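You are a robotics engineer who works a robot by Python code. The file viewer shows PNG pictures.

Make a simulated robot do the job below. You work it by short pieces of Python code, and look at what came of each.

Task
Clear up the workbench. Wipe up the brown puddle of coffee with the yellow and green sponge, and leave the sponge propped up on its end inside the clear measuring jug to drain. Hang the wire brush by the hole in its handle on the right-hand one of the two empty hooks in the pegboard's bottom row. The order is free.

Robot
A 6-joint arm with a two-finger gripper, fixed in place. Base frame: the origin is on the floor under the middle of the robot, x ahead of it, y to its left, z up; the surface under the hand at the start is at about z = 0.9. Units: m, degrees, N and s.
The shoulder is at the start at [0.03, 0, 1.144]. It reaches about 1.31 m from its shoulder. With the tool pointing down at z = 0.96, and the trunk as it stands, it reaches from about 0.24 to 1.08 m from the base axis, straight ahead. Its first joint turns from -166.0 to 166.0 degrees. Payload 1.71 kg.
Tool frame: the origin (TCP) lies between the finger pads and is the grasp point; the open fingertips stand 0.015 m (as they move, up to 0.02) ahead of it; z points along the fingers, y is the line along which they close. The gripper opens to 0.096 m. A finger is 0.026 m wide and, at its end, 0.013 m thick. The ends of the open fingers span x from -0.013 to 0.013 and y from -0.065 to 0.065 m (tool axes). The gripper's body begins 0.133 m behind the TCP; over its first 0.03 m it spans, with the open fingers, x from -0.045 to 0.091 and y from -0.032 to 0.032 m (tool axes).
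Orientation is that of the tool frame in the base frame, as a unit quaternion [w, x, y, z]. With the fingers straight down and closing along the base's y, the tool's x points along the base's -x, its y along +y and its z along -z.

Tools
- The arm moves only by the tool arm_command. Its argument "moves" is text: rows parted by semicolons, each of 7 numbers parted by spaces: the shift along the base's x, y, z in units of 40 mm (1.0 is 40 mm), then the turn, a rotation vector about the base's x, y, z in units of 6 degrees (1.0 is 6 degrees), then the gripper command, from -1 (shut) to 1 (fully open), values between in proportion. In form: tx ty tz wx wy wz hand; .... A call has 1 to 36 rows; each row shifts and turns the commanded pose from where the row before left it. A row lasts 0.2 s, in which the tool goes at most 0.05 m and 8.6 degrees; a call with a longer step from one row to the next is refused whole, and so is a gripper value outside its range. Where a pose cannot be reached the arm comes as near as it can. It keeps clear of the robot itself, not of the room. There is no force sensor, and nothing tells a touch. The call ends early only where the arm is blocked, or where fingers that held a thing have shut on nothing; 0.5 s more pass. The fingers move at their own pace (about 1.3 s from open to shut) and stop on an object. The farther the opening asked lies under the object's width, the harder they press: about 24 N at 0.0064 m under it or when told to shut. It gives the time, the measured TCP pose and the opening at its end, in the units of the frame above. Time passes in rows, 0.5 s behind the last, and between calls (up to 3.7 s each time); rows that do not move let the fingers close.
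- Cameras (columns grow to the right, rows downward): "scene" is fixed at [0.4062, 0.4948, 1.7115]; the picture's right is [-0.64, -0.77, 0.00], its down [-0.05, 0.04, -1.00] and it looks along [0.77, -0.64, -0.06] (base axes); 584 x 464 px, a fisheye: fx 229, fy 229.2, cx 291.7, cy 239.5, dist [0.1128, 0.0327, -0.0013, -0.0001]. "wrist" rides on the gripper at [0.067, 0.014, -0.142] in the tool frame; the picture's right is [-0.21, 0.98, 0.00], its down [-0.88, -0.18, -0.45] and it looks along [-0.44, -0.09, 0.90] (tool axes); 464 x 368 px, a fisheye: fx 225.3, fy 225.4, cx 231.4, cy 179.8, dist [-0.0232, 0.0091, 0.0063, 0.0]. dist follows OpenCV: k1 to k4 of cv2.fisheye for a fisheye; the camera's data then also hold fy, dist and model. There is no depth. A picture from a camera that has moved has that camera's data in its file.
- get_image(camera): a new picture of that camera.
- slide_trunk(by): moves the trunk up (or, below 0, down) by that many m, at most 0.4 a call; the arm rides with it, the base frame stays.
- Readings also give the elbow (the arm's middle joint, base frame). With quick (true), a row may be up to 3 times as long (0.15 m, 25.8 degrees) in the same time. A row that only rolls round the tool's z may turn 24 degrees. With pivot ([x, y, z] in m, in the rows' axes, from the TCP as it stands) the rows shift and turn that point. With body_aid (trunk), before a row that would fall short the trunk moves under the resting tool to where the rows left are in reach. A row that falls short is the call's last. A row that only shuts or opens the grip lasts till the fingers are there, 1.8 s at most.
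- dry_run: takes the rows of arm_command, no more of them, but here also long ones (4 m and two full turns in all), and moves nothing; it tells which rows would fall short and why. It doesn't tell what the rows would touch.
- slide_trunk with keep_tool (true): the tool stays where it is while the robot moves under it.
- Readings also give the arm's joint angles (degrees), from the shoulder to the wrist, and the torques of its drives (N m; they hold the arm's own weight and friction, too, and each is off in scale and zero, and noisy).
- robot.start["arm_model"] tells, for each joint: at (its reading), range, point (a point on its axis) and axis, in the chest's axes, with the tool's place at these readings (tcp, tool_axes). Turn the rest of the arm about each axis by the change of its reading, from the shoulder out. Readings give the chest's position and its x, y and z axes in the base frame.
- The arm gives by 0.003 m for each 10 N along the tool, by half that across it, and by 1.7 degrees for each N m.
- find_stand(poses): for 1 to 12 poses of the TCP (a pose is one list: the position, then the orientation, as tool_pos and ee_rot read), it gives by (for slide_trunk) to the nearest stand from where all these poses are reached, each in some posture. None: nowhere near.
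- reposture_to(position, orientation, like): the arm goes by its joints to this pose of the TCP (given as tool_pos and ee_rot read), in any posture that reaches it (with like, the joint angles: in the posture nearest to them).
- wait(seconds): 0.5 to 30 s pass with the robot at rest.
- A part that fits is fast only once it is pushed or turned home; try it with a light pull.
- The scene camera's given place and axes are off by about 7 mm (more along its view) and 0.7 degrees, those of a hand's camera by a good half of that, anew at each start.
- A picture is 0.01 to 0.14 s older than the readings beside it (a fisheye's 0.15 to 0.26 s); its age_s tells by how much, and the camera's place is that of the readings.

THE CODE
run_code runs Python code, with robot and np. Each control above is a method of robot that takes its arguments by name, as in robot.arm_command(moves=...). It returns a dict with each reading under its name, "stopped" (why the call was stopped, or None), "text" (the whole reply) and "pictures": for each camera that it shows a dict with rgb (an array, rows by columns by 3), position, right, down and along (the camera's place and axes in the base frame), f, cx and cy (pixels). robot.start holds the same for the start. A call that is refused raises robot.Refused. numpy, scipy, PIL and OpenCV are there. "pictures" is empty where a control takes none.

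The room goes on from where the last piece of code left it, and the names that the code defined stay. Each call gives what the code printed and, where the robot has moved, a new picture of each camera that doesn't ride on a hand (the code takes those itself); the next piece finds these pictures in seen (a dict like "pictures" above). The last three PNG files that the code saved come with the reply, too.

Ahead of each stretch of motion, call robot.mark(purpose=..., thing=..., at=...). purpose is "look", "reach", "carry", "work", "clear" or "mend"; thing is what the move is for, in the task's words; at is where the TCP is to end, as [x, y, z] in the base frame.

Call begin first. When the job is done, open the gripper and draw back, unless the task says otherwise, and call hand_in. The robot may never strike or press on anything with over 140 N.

Request:
begin()

```text
The code runs in /workdir/runs/start0.
clock: 0.0
tool_pos: [0.5346, -0.0892, 1.604]
ee_rot: [0.0, 0.0, 1.0, 0.0]
finger_gap: 0.096
joint angles: [10.6, -2.4, 0.0, 61.3, 0.1, 89.2, -10.6]
joint torques: [0.36, -14.68, 0.31, -16.01, 0.09, 0.01, -0.15]
elbow: [0.0094, 0.0044, 1.6409]
trunk travel left (down, up): [-0.311, 0.079]
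chest position: [0.0179, 0.0, 1.1434]
chest axes: [[0.9999, 0.0, -0.0156], [0.0, 1.0, 0.0], [0.0156, 0.0, 0.9999]]
at 0 s; pictures: scene
```

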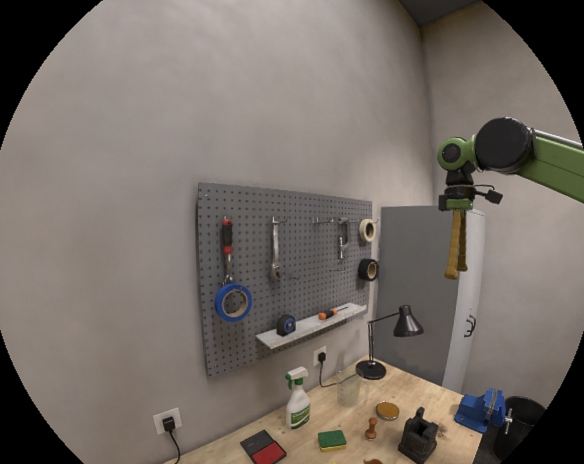

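```python
from PIL import Image
import cv2
print({k:v for k,v in robot.start.items() if k!='pictures'})
s=robot.get_image(camera='scene'); w=robot.get_image(camera='wrist')
S=s['pictures']['scene']; W=w['pictures']['wrist']
for p in (S,W): print({k:v for k,v in p.items() if k!='rgb'})
def show(p,name,box=None,k=2):
    im=Image.fromarray(np.asarray(p['rgb'] if isinstance(p,dict) else p).astype(np.uint8))
    if box: im=im.crop(box)
    im=im.resize((int(im.width*k),int(im.height*k)),Image.BICUBIC); im.save(name)
show(S,'s.png',(180,170,560,464),3.5)
show(W,'w.png',None,3)
```

```text
{'stopped': None, 'text': 'clock: 0.0\ntool_pos: [0.5346, -0.0892, 1.604]\nee_rot: [0.0, 0.0, 1.0, 0.0]\nfinger_gap: 0.096\njoint angles: [10.6, -2.4, 0.0, 61.3, 0.1, 89.2, -10.6]\njoint torques: [0.36, -14.68, 0.31, -16.01, 0.09, 0.01, -0.15]\nelbow: [0.0094, 0.0044, 1.6409]\ntrunk travel left (down, up): [-0.311, 0.079]\nchest position: [0.0179, 0.0, 1.1434]\nchest axes: [[0.9999, 0.0, -0.0156], [0.0, 1.0, 0.0], [0.0156, 0.0, 0.9999]]', 'clock': 0.0, 'tool_pos': [0.5346, -0.0892, 1.604], 'ee_rot': [0.0, 0.0, 1.0, 0.0], 'finger_gap': 0.096, 'joint angles': [10.6, -2.4, 0.0, 61.3, 0.1, 89.2, -10.6], 'joint torques': [0.36, -14.68, 0.31, -16.01, 0.09, 0.01, -0.15], 'elbow': [0.0094, 0.0044, 1.6409], 'trunk travel left (down, up)': [-0.311, 0.079], 'chest position': [0.0179, 0.0, 1.1434], 'chest axes': [[0.9999, 0.0, -0.0156], [0.0, 1.0, 0.0], [0.0156, 0.0, 0.9999]], 'arm_model': {'at': [10.58, -2.39, 0.0, 61.28, 0.13, 89.18, -10.57], 'range': [[-164.0, 164.0], [-52.0, 84.0], [0.0, 0.0], [28.0, 167.0], [-164.0, 164.0], [-115.0, 115.0], [-172.0, 172.0]], 'point': [[0.0149, 0.0, -0.1774], [0.0121, 0.0, 0.0006], [0.0036, 0.0011, 0.1501], [-0.0162, 0.0038, 0.499], [0.3776, -0.0704, 0.7266], [0.4759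, -0.0887, 0.7281], [0.4778, -0.0888, 0.6632]], 'axis': [[0.0156, 0.0, -0.9999], [0.0, 0.0, 0.0], [0.0, 0.0, 0.0], [0.0, 0.0, 0.0], [0.9829, -0.1836, 0.0153], [0.1835, 0.983, 0.0051], [0.0301, -0.0004, -0.9996]], 'slides': [False, False, False, False, False, False, False], 'tcp': [0.4835, -0.0888, 0.4762], 'tool_axes': [[-0.9996, 0.0001, -0.0301], [0.0001, 1.0, -0.0004], [0.0301, -0.0004, -0.9996]]}}
{'position': array([0.4062, 0.4948, 1.7115]), 'right': array([-0.6419, -0.7668,  0.    ]), 'down': array([-0.0461,  0.0386, -0.9982]), 'along': array([ 0.7654, -0.6407, -0.0601]), 'f': 229.0, 'cx': 291.7, 'cy': 239.5, 'fy': 229.2, 'dist': array([ 1.128e-01,  3.270e-02, -1.300e-03, -1.000e-04]), 'model': 'fisheye', 'age_s': 0.206}
{'position': array([ 0.4659, -0.0753,  1.7468]), 'right': array([ 0.2067,  0.9784, -0.0028]), 'down': array([ 0.8767, -0.1839,  0.4444]), 'along': array([ 0.4343, -0.0943, -0.8958]), 'f': 225.3, 'cx': 231.4, 'cy': 179.8, 'fy': 225.4, 'dist': array([-0.0232,  0.0091,  0.0063,  0.    ]), 'model': 'fisheye', 'age_s': 0.192}
at 0 s; pictures: s.png, w.png
```

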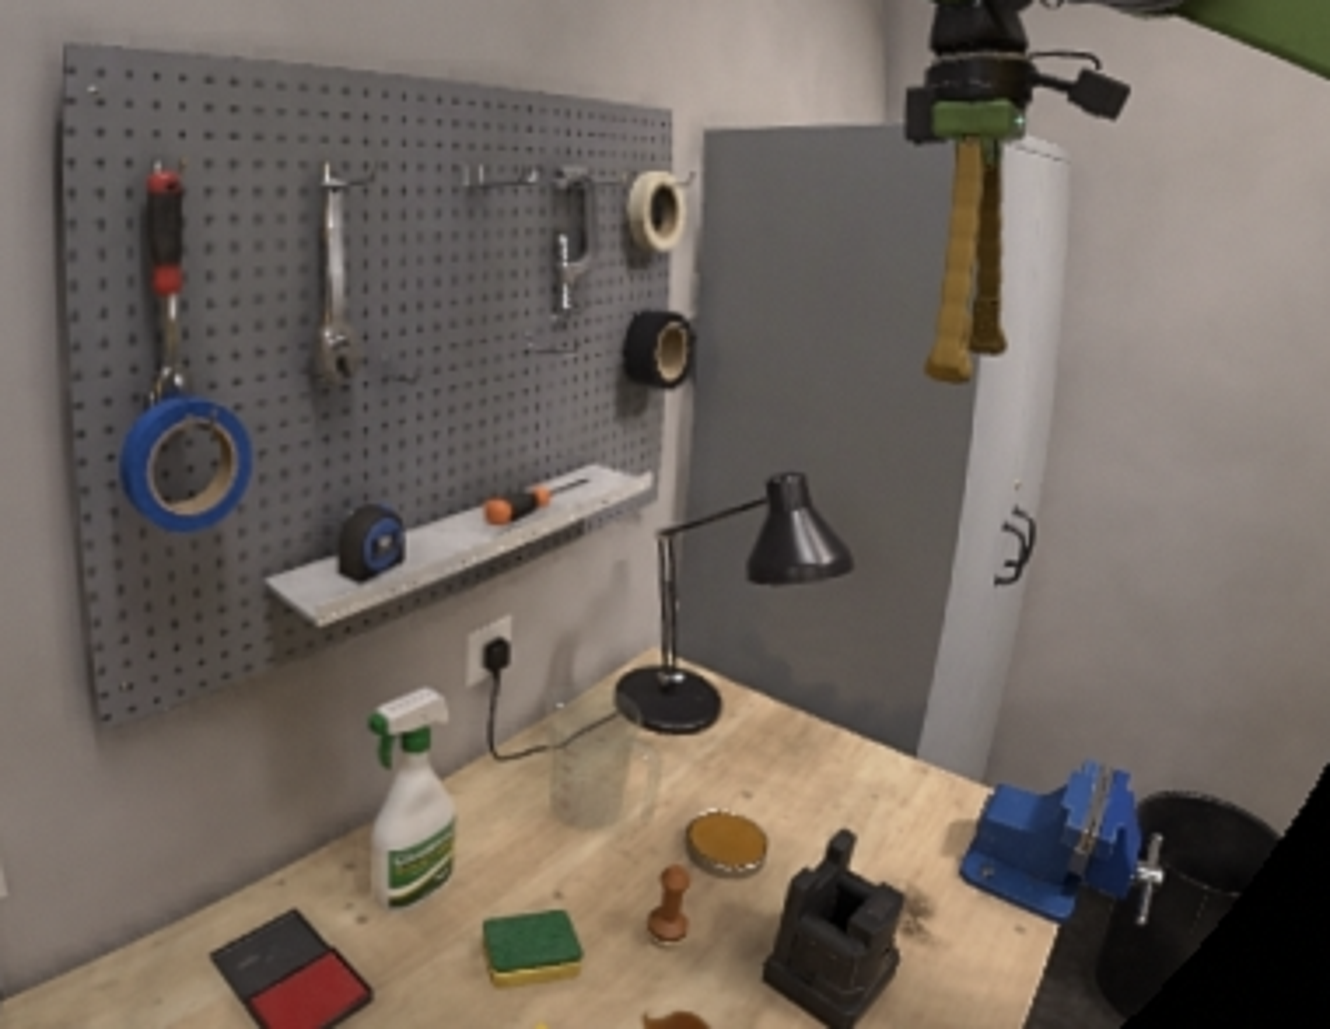

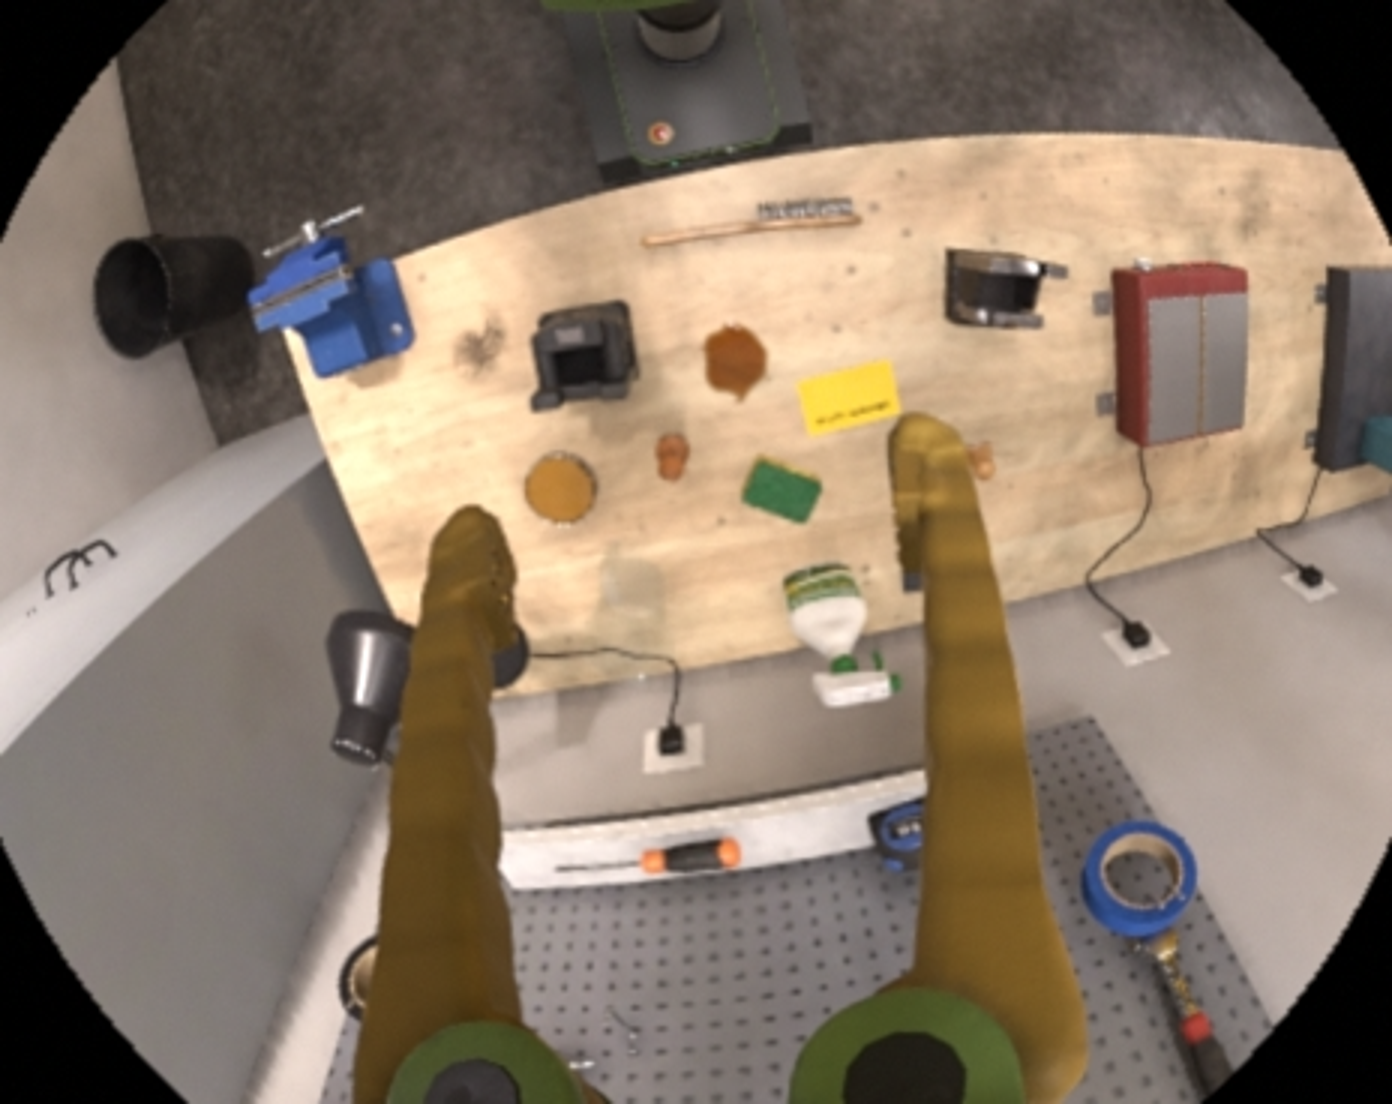

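```python
from scipy.spatial.transform import Rotation as Rot
from scipy.optimize import least_squares
from PIL import ImageDraw
def camR(p): return np.array([p['right'],p['down'],p['along']],float)
def proj(p,X):
    X=np.asarray(X,float); c=(X-np.asarray(p['position']))@camR(p).T
    r=np.hypot(c[...,0],c[...,1])+1e-12; th=np.arctan2(r,c[...,2]); k=p['dist']
    td=th*(1+k[0]*th**2+k[1]*th**4+k[2]*th**6+k[3]*th**8)
    return np.stack([p['cx']+p['f']*td*c[...,0]/r,p['cy']+p['fy']*td*c[...,1]/r],-1)
def ray(p,u,v):
    x=(u-p['cx'])/p['f']; y=(v-p['cy'])/p['fy']; td=np.hypot(x,y)+1e-12; k=p['dist']; th=td
    for i in range(30):
        f=th*(1+k[0]*th**2+k[1]*th**4+k[2]*th**6+k[3]*th**8)-td
        th-=f/(1+3*k[0]*th**2+5*k[1]*th**4+7*k[2]*th**6+9*k[3]*th**8)
    d=np.array([np.sin(th)*x/td,np.sin(th)*y/td,np.cos(th)])@camR(p)
    return d/np.linalg.norm(d)
def hit(p,u,v,val,ax=2):
    d=ray(p,u,v); o=np.asarray(p['position']); return o+d*(val-o[ax])/d[ax]
def tri(obs):
    A=np.zeros((3,3));b=np.zeros(3)
    for p,u,v in obs:
        d=ray(p,u,v);M=np.eye(3)-np.outer(d,d);A+=M;b+=M@np.asarray(p['position'])
    X=np.linalg.solve(A,b)
    return X,[np.round(proj(p,X)-[u,v],1) for p,u,v in obs]
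def top(p,z,x0,x1,y0,y1,res,name,grid=0.05):
    xs=np.arange(x1,x0,-res);ys=np.arange(y1,y0,-res)
    X=np.stack([xs[:,None]+0*ys[None],0*xs[:,None]+ys[None],z+0*xs[:,None]*ys[None]],-1)
    uv=proj(p,X).astype(np.float32)
    a=cv2.remap(np.asarray(p['rgb']).astype(np.uint8),uv[...,0],uv[...,1],cv2.INTER_CUBIC)
    im=Image.fromarray(a);d=ImageDraw.Draw(im,'RGBA')
    if grid:
        for x in np.arange(np.ceil(x0/grid)*grid,x1,grid):
            r=(x1-x)/res;d.line([(0,r),(im.width,r)],fill=(0,0,255,50));d.text((2,r),f'{x:.2f}',fill=(0,0,255))
        for y in np.arange(np.ceil(y0/grid)*grid,y1,grid):
            c=(y1-y)/res;d.line([(c,0),(c,im.height)],fill=(0,0,255,50));d.text((c+2,2),f'{y:.2f}',fill=(0,0,255))
    if name: im.save(name)
    return a
def front(p,x,y0,y1,z0,z1,res,name,grid=0.05):
    zs=np.arange(z1,z0,-res);ys=np.arange(y1,y0,-res)
    X=np.stack([x+0*zs[:,None]*ys[None],0*zs[:,None]+ys[None],zs[:,None]+0*ys[None]],-1)
    uv=proj(p,X).astype(np.float32)
    a=cv2.remap(np.asarray(p['rgb']).astype(np.uint8),uv[...,0],uv[...,1],cv2.INTER_CUBIC)
    im=Image.fromarray(a);d=ImageDraw.Draw(im,'RGBA')
    if grid:
        for z in np.arange(np.ceil(z0/grid)*grid,z1,grid):
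            r=(z1-z)/res;d.line([(0,r),(im.width,r)],fill=(0,0,255,50));d.text((2,r),f'{z:.2f}',fill=(0,0,255))
        for y in np.arange(np.ceil(y0/grid)*grid,y1,grid):
            c=(y1-y)/res;d.line([(c,0),(c,im.height)],fill=(0,0,255,50));d.text((c+2,2),f'{y:.2f}',fill=(0,0,255))
    if name: im.save(name)
    return a
np.set_printoptions(precision=4,suppress=True)
S0,W0=S,W
top(W0,0.9,0.25,1.15,-0.75,0.55,0.001,'t.png')
top(S0,0.9,0.25,1.15,-0.75,0.55,0.001,'t2.png')
show(S0,'s.png',(260,200,390,330),9)
```

```text
at 0 s; pictures: t.png, t2.png, s.png
```

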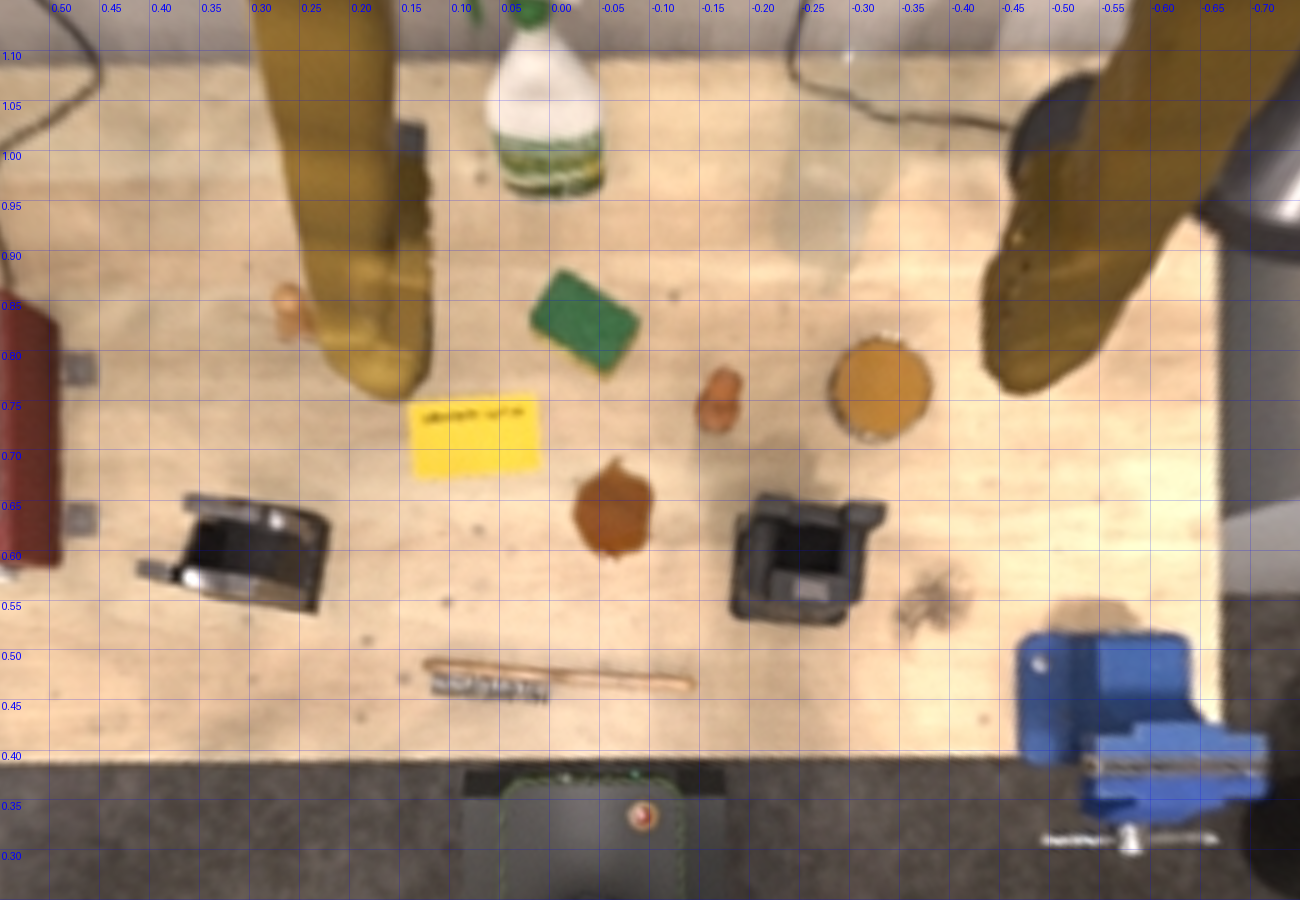

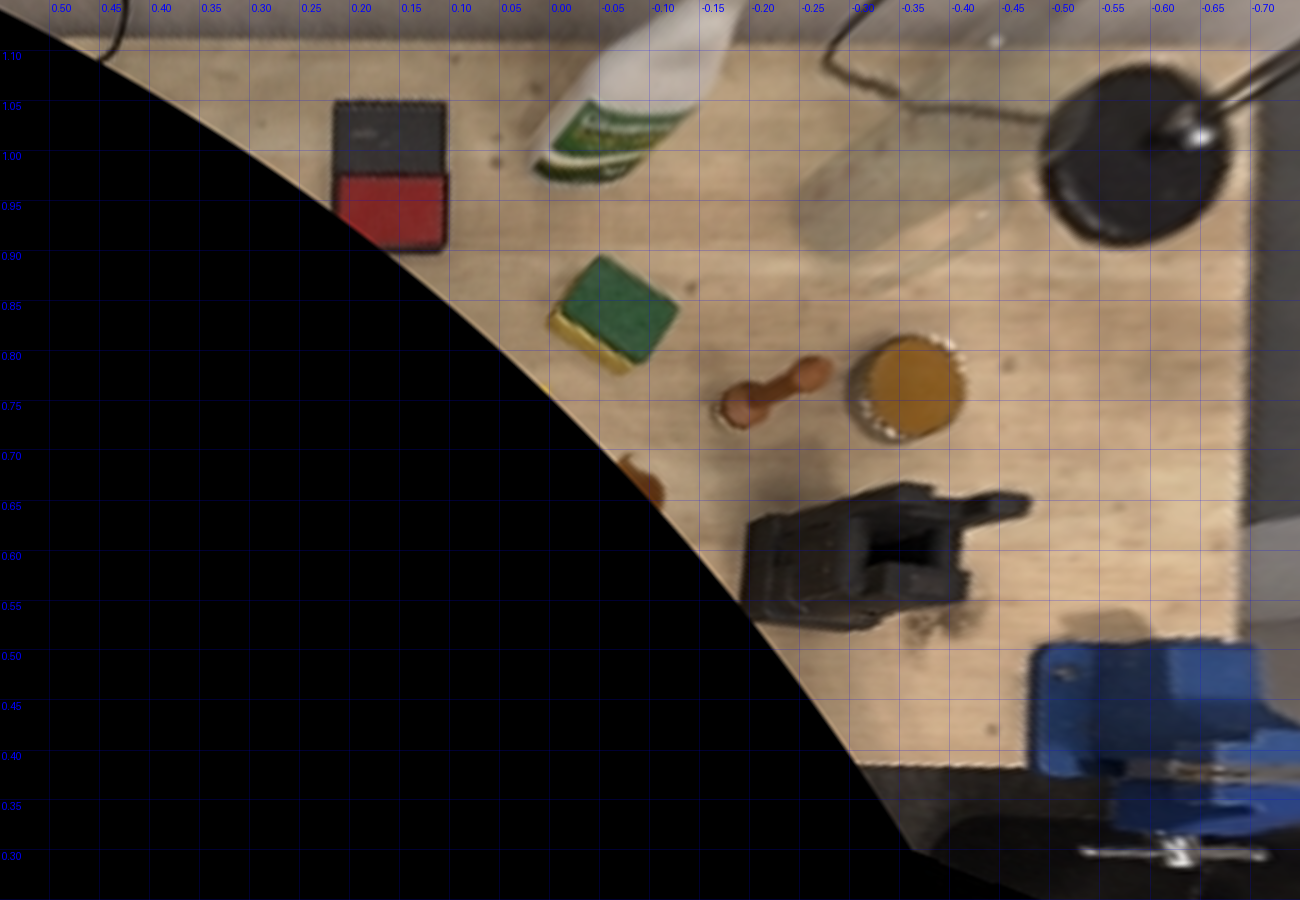

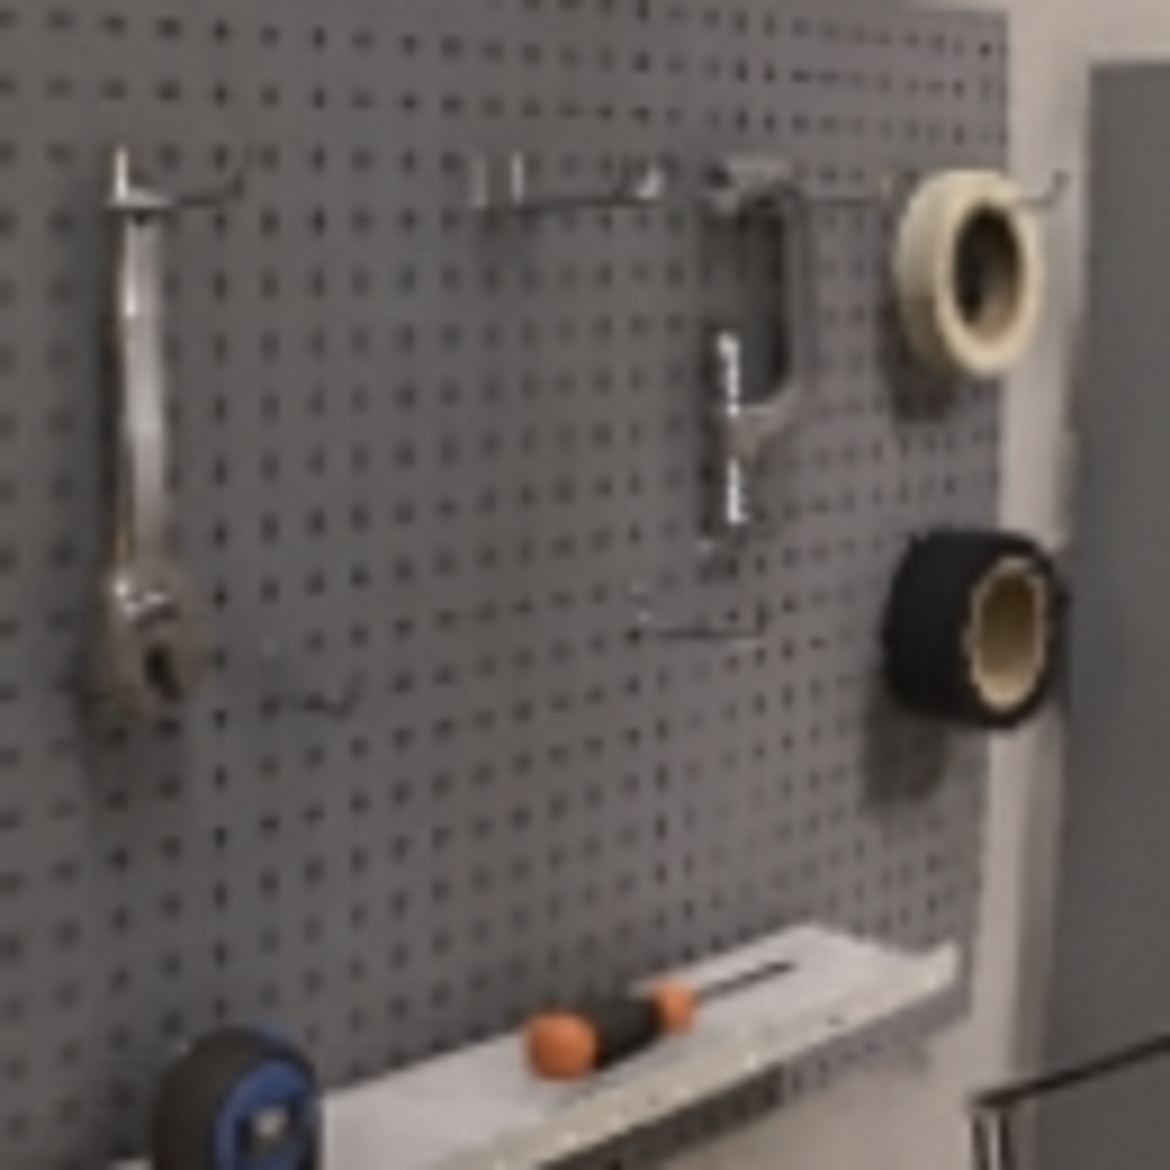

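```python
def tp(p,c,r,z=0.9,x1=1.15,y1=0.55,res=0.001):
    u,v=proj(p,[x1-r*res,y1-c*res,z]); return (p,u,v)
pairs={'knot':((674,296),(690,288)),'knot2':((481,178),(496,162)),'knot3':((984,719),(992,730)),'tip':((617,459),(630,456)),'bolt':((1039,664),(1066,673)),
'sp1':((563,268),(601,255)),'sp2':((641,321),(680,309)),'sp3':((607,375),(645,365)),'sp4':((529,321),(562,309)),'stamp':((725,385),(812,373)),'lid':((881,388),(916,386)),'blk':((870,512),(1015,503)),'cord':((790,70),(826,62)),'glint':((849,56),(996,41))}
for k,(a,b) in pairs.items(): print(k,*tri([tp(W0,*a),tp(S0,*b)]))
def sp(c,r): return (S0,180+(c+.5)/3.5-.5,170+(r+.5)/3.5-.5)
def wp(c,r): return (W0,(c+.5)/3-.5,(r+.5)/3-.5)
for k,(a,b) in {'board corner':((1093,716),(103,725)),'plug':((671,740),(496,655)),'sdtip':((556,868),(588,481)),'sd':((728,853),(498,511)),'hookbase':((633,1032),(531,350)),'hookbend':((610,1010),(576,350))}.items(): print(k,*tri([wp(*a),sp(*b)]))
front(S0,1.09,-0.6,0.35,1.1,1.9,0.0008,'f1.png')
front(W0,1.09,-0.6,0.35,1.1,1.9,0.0008,'f2.png')
show(W0,'w.png',(180,310,240,368),16)
```

```text
knot [ 0.8468 -0.1225  0.9217] [array([0.2, 0.6]), array([0.5, 0.5])]
knot2 [0.9656 0.0666 0.9217] [array([0.4, 1.2]), array([0.9, 1.2])]
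knot3 [ 0.4256 -0.431   0.9087] [array([-0.5, -1.3]), array([-1.5, -0.5])]
tip [ 0.6869 -0.0671  0.9181] [array([0.1, 0.2]), array([0.2, 0.1])]
bolt [ 0.4796 -0.4729  0.9341] [array([-0.5, -1.3]), array([-1.4, -0.5])]
sp1 [ 0.8606 -0.0162  0.9509] [array([0.3, 0.8]), array([0.6, 0.7])]
sp2 [ 0.81   -0.0897  0.9517] [array([0.2, 0.7]), array([0.6, 0.6])]
sp3 [ 0.7588 -0.0578  0.9508] [array([0.2, 0.6]), array([0.5, 0.4])]
sp4 [0.8133 0.0165 0.9449] [array([0.3, 0.8]), array([0.7, 0.7])]
stamp [ 0.7278 -0.1624  1.0067] [array([0. , 0.1]), array([0.1, 0.1])]
lid [ 0.7447 -0.317   0.9463] [array([-0.1, -0.3]), array([-0.2, -0.1])]
blk [ 0.6019 -0.2733  1.0623] [array([-0.3, -0.9]), array([-0.8, -0.4])]
cord [ 1.0471 -0.2308  0.9471] [array([0.1, 0.2]), array([0.1, 0.2])]
glint [ 0.9684 -0.2551  1.0656] [array([-0.2, -0.6]), array([-0.3, -0.4])]
board corner [1.0569 0.2914 1.2252] [array([0.8, 2. ]), array([1.1, 2.3])]
plug [ 1.0574 -0.2331  1.104 ] [array([0.3, 0.9]), array([0.5, 0.6])]
sdtip [ 0.9975 -0.3326  1.3437] [array([0.2, 0.7]), array([0.3, 0.4])]
sd [ 0.9911 -0.1545  1.3524] [array([0.4, 1.4]), array([0.5, 0.9])]
hookbase [ 1.0284 -0.2483  1.5213] [array([0.3, 1.6]), array([0.4, 1. ])]
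hookbend [ 0.9579 -0.2459  1.5307] [array([0.5, 2.2]), array([0.6, 1.3])]
at 0 s; pictures: f1.png, f2.png, w.png
```

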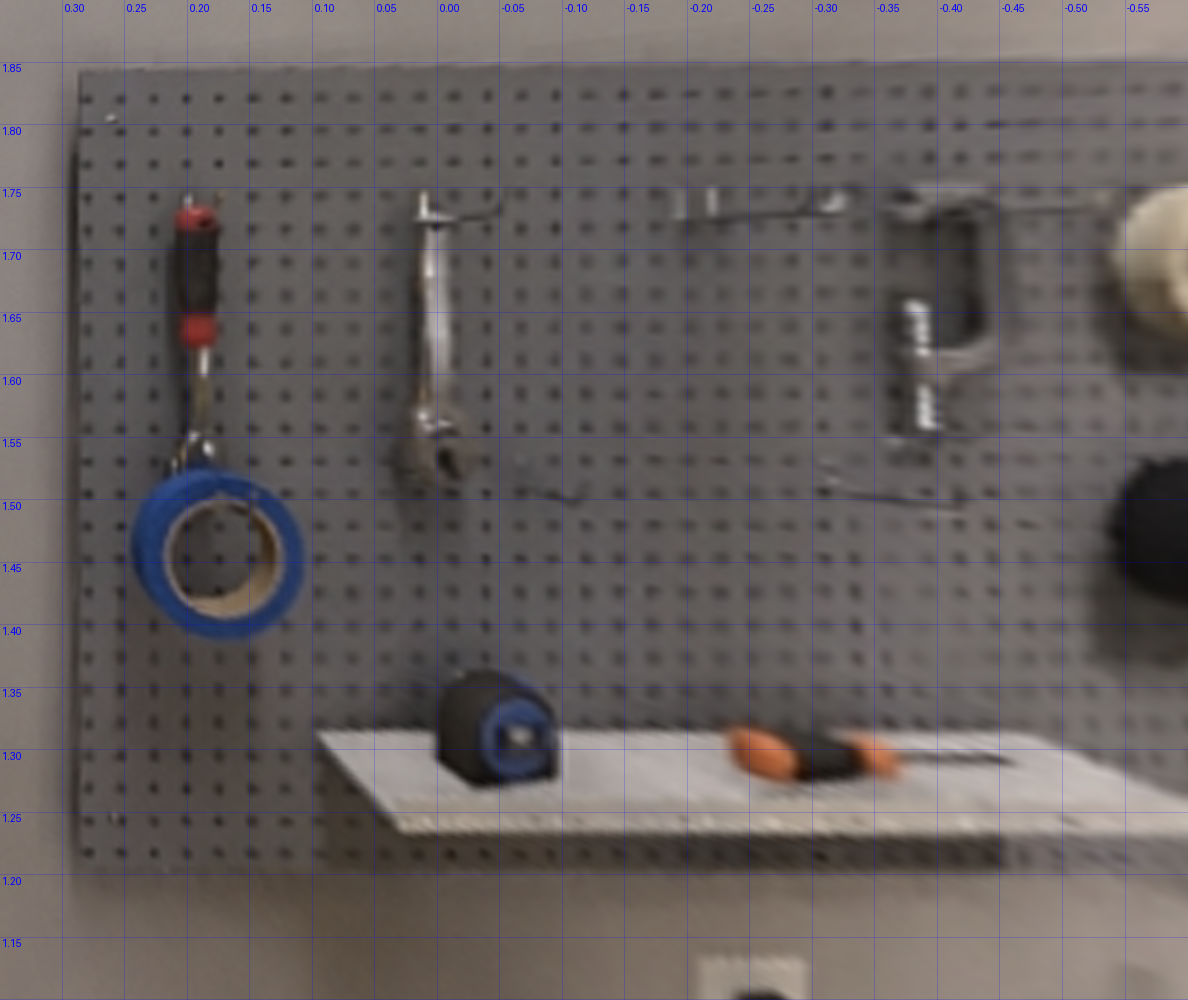

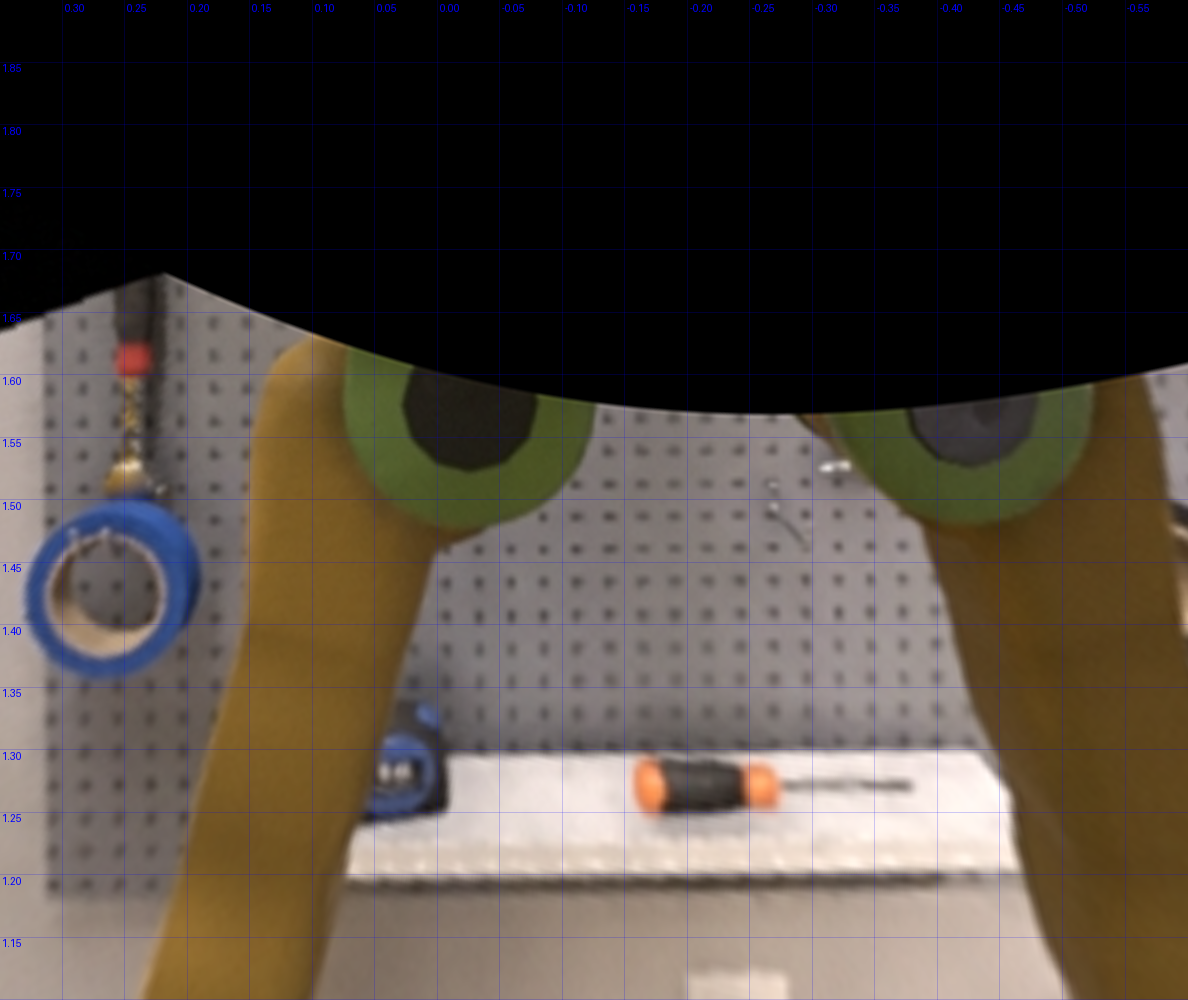

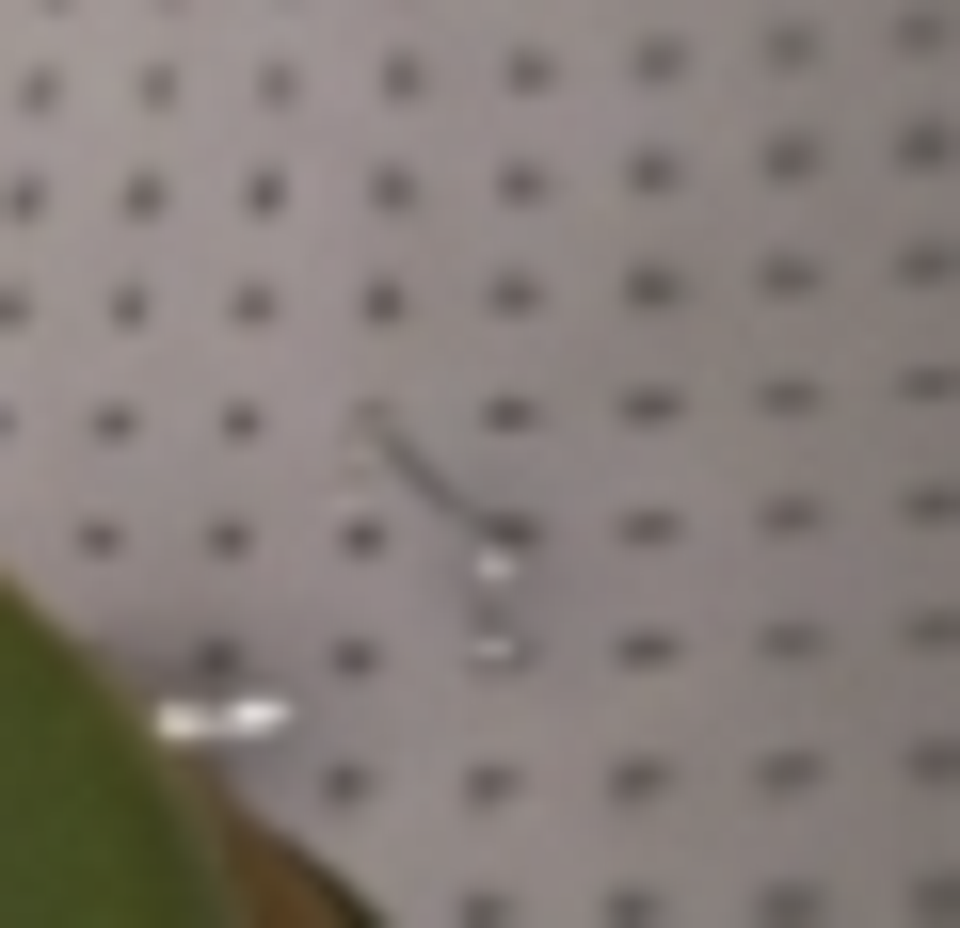

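```python
def view(p,target,fov_m,name,n=1000,up=(0,0,1),gain=None,pts=None,lines=None):
    # virtual pinhole looking at target; fov_m is width at target distance
    o=np.asarray(p['position'],float);t=np.asarray(target,float);a=t-o;a/=np.linalg.norm(a)
    r=np.cross(a,up);r/=np.linalg.norm(r);d=np.cross(a,r)
    g=(np.arange(n)-n/2)*fov_m/n
    X=t+g[None,:,None]*r+g[:,None,None]*d
    uv=proj(p,X).astype(np.float32)
    im=cv2.remap(np.asarray(p['rgb']).astype(np.float32),uv[...,0],uv[...,1],cv2.INTER_CUBIC)
    if gain: m=np.median(im,axis=(0,1)); im=(im-m)*gain+140
    I=Image.fromarray(np.clip(im,0,255).astype(np.uint8));D=ImageDraw.Draw(I)
    L=np.linalg.norm(t-o)
    def fw(P):
        q=np.asarray(P)-o;q=q*L/(q@a)[...,None];return np.stack([q@r,q@d],-1)*n/fov_m+n/2
    if pts is not None:
        for c in fw(np.array(pts)): D.ellipse([c[0]-2,c[1]-2,c[0]+2,c[1]+2],fill=(255,0,0))
    if lines is not None:
        for l in lines: D.line([tuple(c) for c in fw(np.array(l))],fill=(255,0,0))
    if name: I.save(name)
    def back(c,rw):
        u,v=proj(p,t+(c-n/2)*fov_m/n*r+(rw-n/2)*fov_m/n*d);return (p,u,v)
    back.im=I
    return back
bS=view(S0,[0.93,-0.29,0.97],0.25,'a.png',gain=2.5)
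bW=view(W0,[0.93,-0.27,0.97],0.25,'b.png',gain=2.5)
view(W0,[0.47,0,0.91],0.35,'c.png',up=(1,0,0))
```

```text
at 0 s; pictures: a.png, b.png, c.png
```

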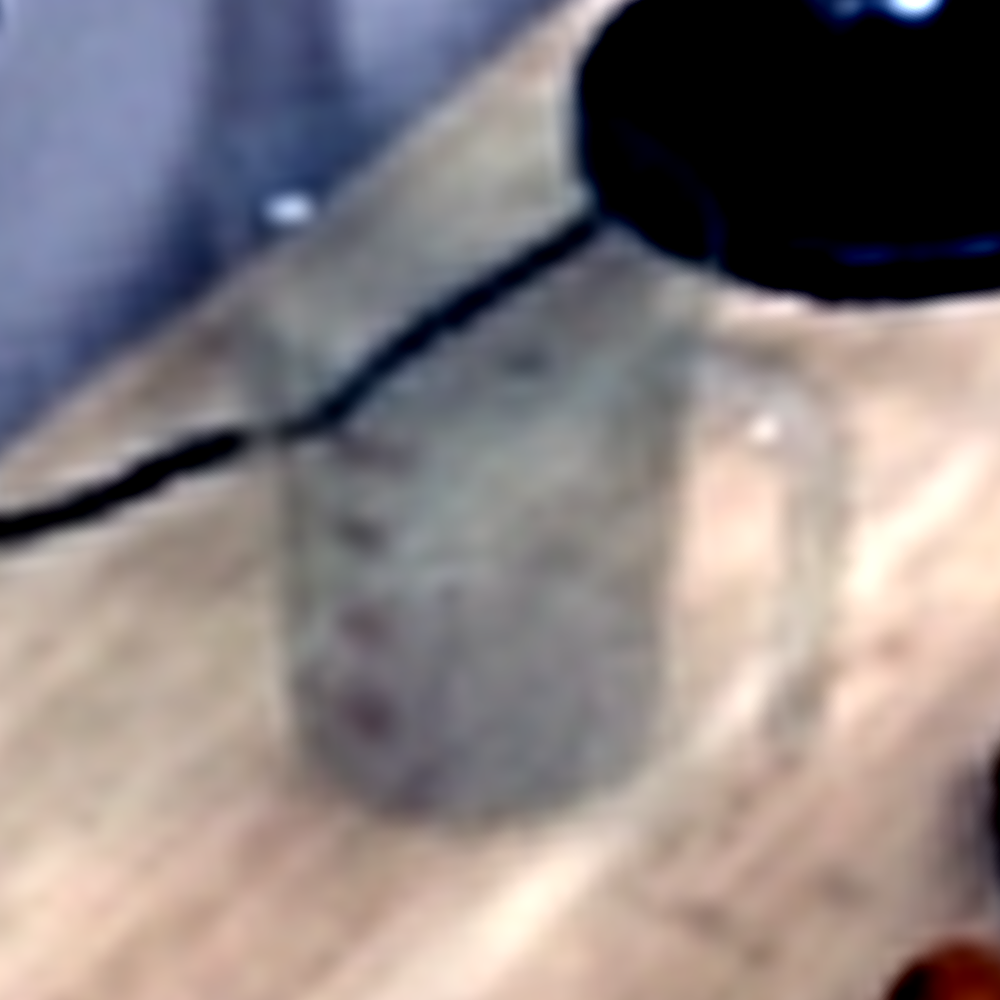

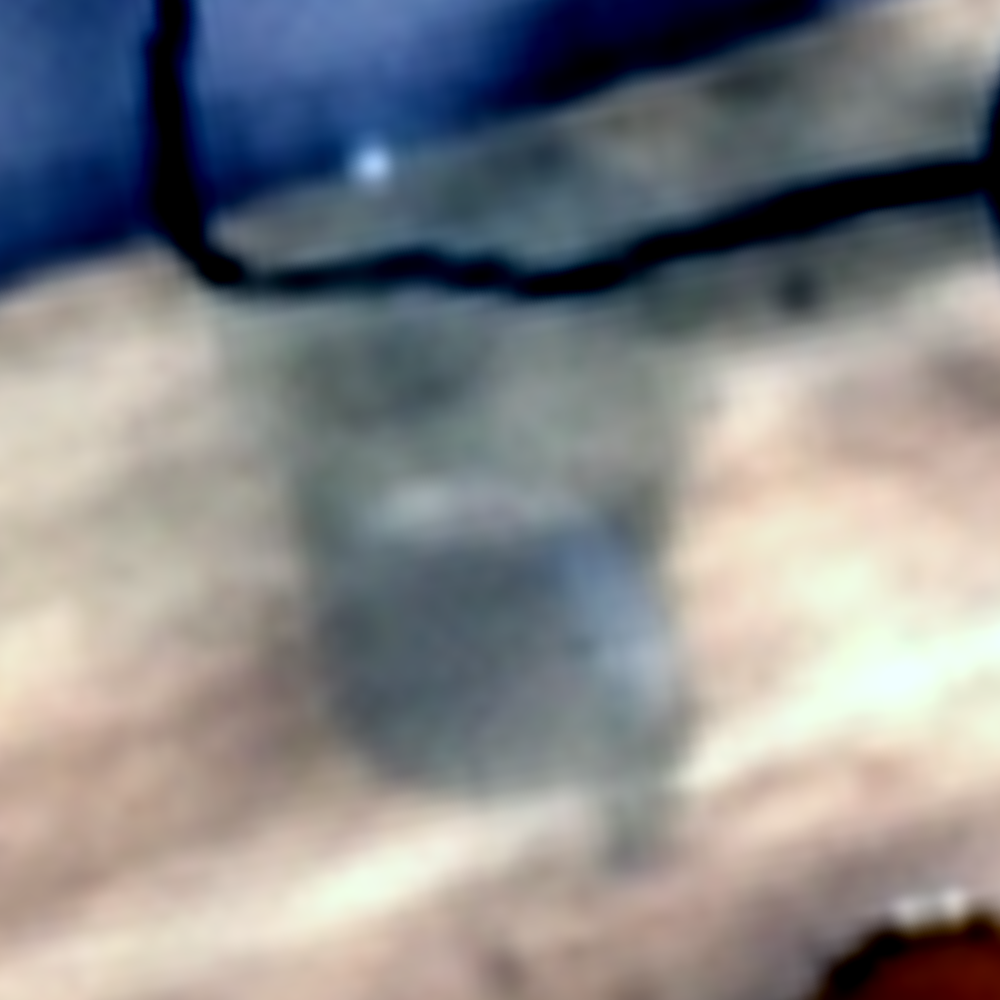

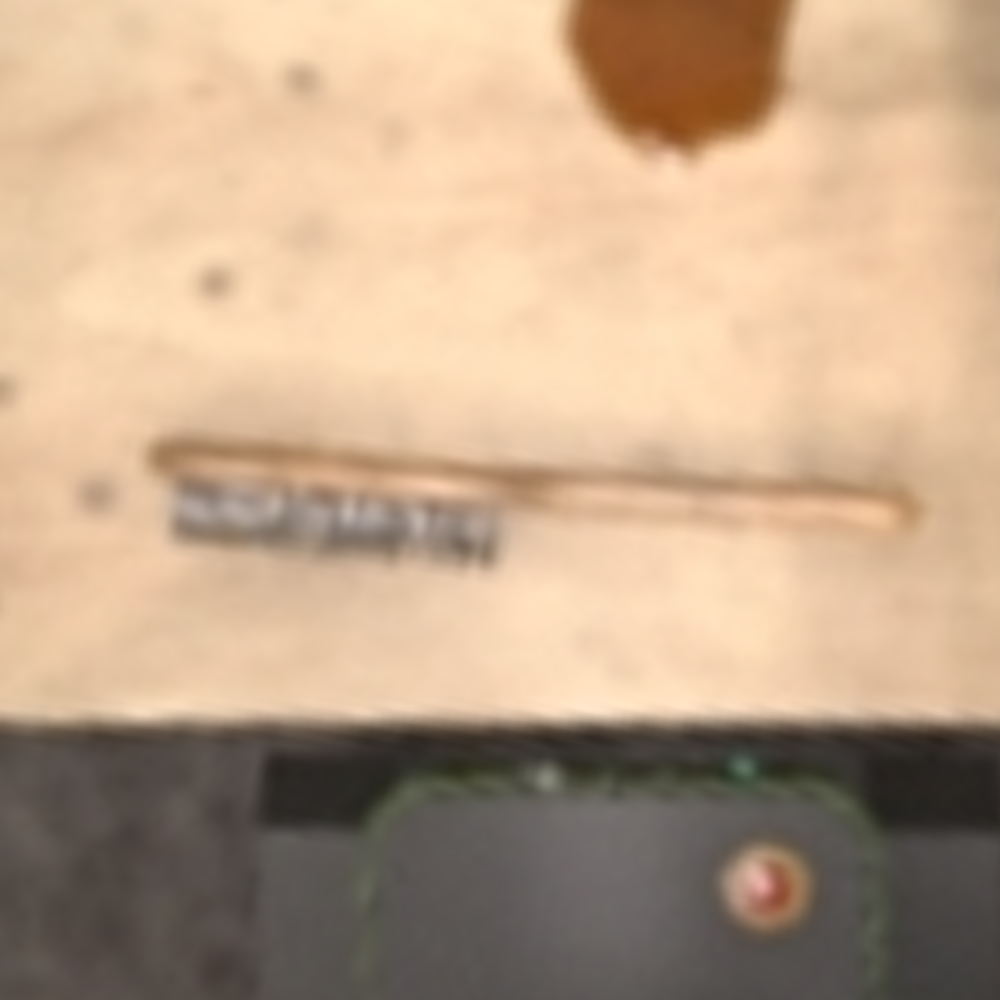

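```python
for k,(a,b) in {'nozzle':((898,682),(372,720)),'headback':((815,685),(440,700)),'lampfront':((365,612),(850,570))}.items(): print(k,*tri([wp(*a),sp(*b)]))
def q2R(q): return Rot.from_quat([q[1],q[2],q[3],q[0]])
def R2q(R): x,y,z,w=R.as_quat(); return [w,x,y,z]
Rdown=q2R([0,0,1,0])
def ori(yaw,tilt): # tilt>0: fingers lean toward tool +x
    return Rot.from_euler('z',yaw,degrees=True)*Rdown*Rot.from_euler('y',tilt,degrees=True)
cmd={'p':np.array(robot.start['tool_pos']),'R':Rdown,'g':1.0}
def gcmd(w): return float(np.clip(w/0.096*2-1,-1,1))
def plan(wps,v=0.035,w=6.5,start=None,ease=True,smooth=0):
    st=start or cmd
    P=[np.array(st['p'],float)];Rs=[st['R']];G=[st['g']];T=[0.]
    for wpt in wps:
        p,R,g=wpt[:3]; vv=wpt[3] if len(wpt)>3 else v
        p=P[-1] if p is None else np.array(p,float);R=Rs[-1] if R is None else R;g=G[-1] if g is None else g
        T.append(T[-1]+max(np.linalg.norm(p-P[-1])/vv,np.degrees((R*Rs[-1].inv()).magnitude())/w,1e-3));P.append(p);Rs.append(R);G.append(g)
    T=np.array(T);n=int(np.ceil(T[-1]))
    wt=np.ones(n)
    if ease and n>=2: wt=np.r_[0.5,np.ones(n-1),0.5]
    ts=np.cumsum(wt)/wt.sum()*T[-1]
    out=[]
    for t in ts:
        i=min(np.searchsorted(T,t-1e-9),len(T)-1);i=max(i,1);f=(t-T[i-1])/(T[i]-T[i-1])
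        out.append([P[i-1]+f*(P[i]-P[i-1]),Rot.from_rotvec(f*(Rs[i]*Rs[i-1].inv()).as_rotvec())*Rs[i-1],G[i-1]+f*(G[i]-G[i-1])])
    for it in range(smooth):
        Q=[P[0]]+[o[0] for o in out]
        for j in range(len(out)-1): out[j][0]=0.25*Q[j]+0.5*Q[j+1]+0.25*Q[j+2]
    return out
def rows(poses,start=None):
    st=start or cmd;p,R=st['p'],st['R'];o=[]
    for q,Q,g in poses:
        o.append(' '.join(f'{x:.5f}' for x in [*((q-p)/0.04),*(np.degrees((Q*R.inv()).as_rotvec())/6),g]));p,R=q,Q
    return '; '.join(o)
log=[];pics=[]
def snap():
    r=robot.get_image(camera='wrist');p=r['pictures']['wrist'];p['tp']=np.array(last['tool_pos']);p['tR']=q2R(last['ee_rot']);p['cp']=cmd['p'].copy();p['cR']=cmd['R'];pics.append(p);return p
def run(poses):
    global last
    r=robot.arm_command(moves=rows(poses));last=r;log.append(r)
    cmd['p'],cmd['R'],cmd['g']=np.array(poses[-1][0]),poses[-1][1],poses[-1][2]
    print('rows',len(poses),'stopped',r['stopped'],'t',r['clock'],'pos',r['tool_pos'],'err',np.array(r['tool_pos'])-cmd['p'],'rot err',np.degrees((q2R(r['ee_rot'])*cmd['R'].inv()).as_rotvec()).round(2),'gap',r['finger_gap'])
    print('  joints',r['joint angles'],'torq',r['joint torques'],'chest',r['chest position'])
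    return r
def dry(poses):
    r=robot.dry_run(moves=rows([(np.array(p),R,g) for p,R,g in poses]));print(r['text']);return r
last=robot.start
W0['tp']=np.array(last['tool_pos']);W0['tR']=Rdown;W0['cp']=W0['tp'];W0['cR']=Rdown;pics.append(W0)
Rg=ori(55.5,35);print(Rg.as_matrix())
dry([([0.79,-0.04,1.02],Rg,1),([0.825,-0.035,0.93],Rg,1),([0.73,-0.065,0.95],ori(90,35),1),([0.56,-0.065,0.93],ori(90,35),1),([0.6,0.08,1.0],ori(90,0),1),([0.6,0.08,0.95],ori(90,-55),1),([0.6,0.08,1.05],ori(45,-30),1),([0.6,0.08,0.97],ori(0,-12),1),([0.925,-0.27,1.14],ori(0,-12),1),([0.925,-0.27,0.97],ori(0,-12),1)])
```

```text
nozzle [0.9635 0.0492 1.1837] [array([0.7, 2.1]), array([1.2, 1.8])]
headback [ 0.9591 -0.0421  1.1678] [array([0.8, 2.4]), array([1.4, 1.9])]
lampfront [ 0.6881 -0.4197  1.2926] [array([-0.7, -2.3]), array([-1.4, -0.9])]
[[-0.464  -0.8241 -0.3249]
 [-0.6751  0.5664 -0.4727]
 [ 0.5736 -0.     -0.8192]]
every row is in reach
at 0 s; pictures: scene
```

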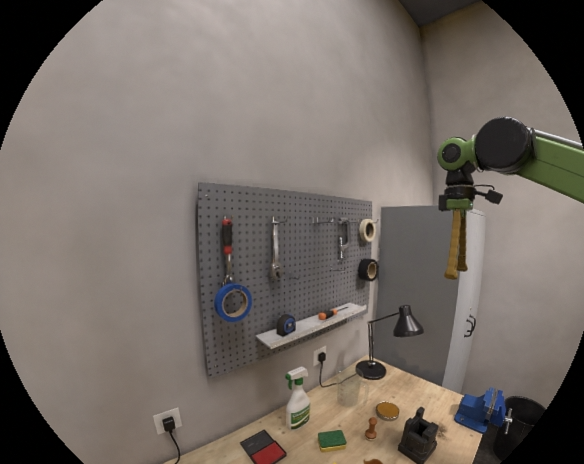

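```python
b=view(S0,[0.5,-0.089,1.75],0.45,'a.png',pts=[[0.5346,-0.0892,1.604],[0.5088,-0.0888,1.612],[0.5346,-0.0892,1.856],[0.505,-0.089,1.864],W0['position'],[0.5346,-0.0892+0.056,1.589],[0.5346,-0.0892-0.056,1.589],[0.5346-0.091,-0.089,1.737],[0.5346+0.045,-0.089,1.737]])
b2=view(S0,[0.98,0,1.05],0.4,'b.png')
b3=view(W0,[0.98,0,1.05],0.4,'c.png')
```

```text
at 0 s; pictures: a.png, b.png, c.png
```

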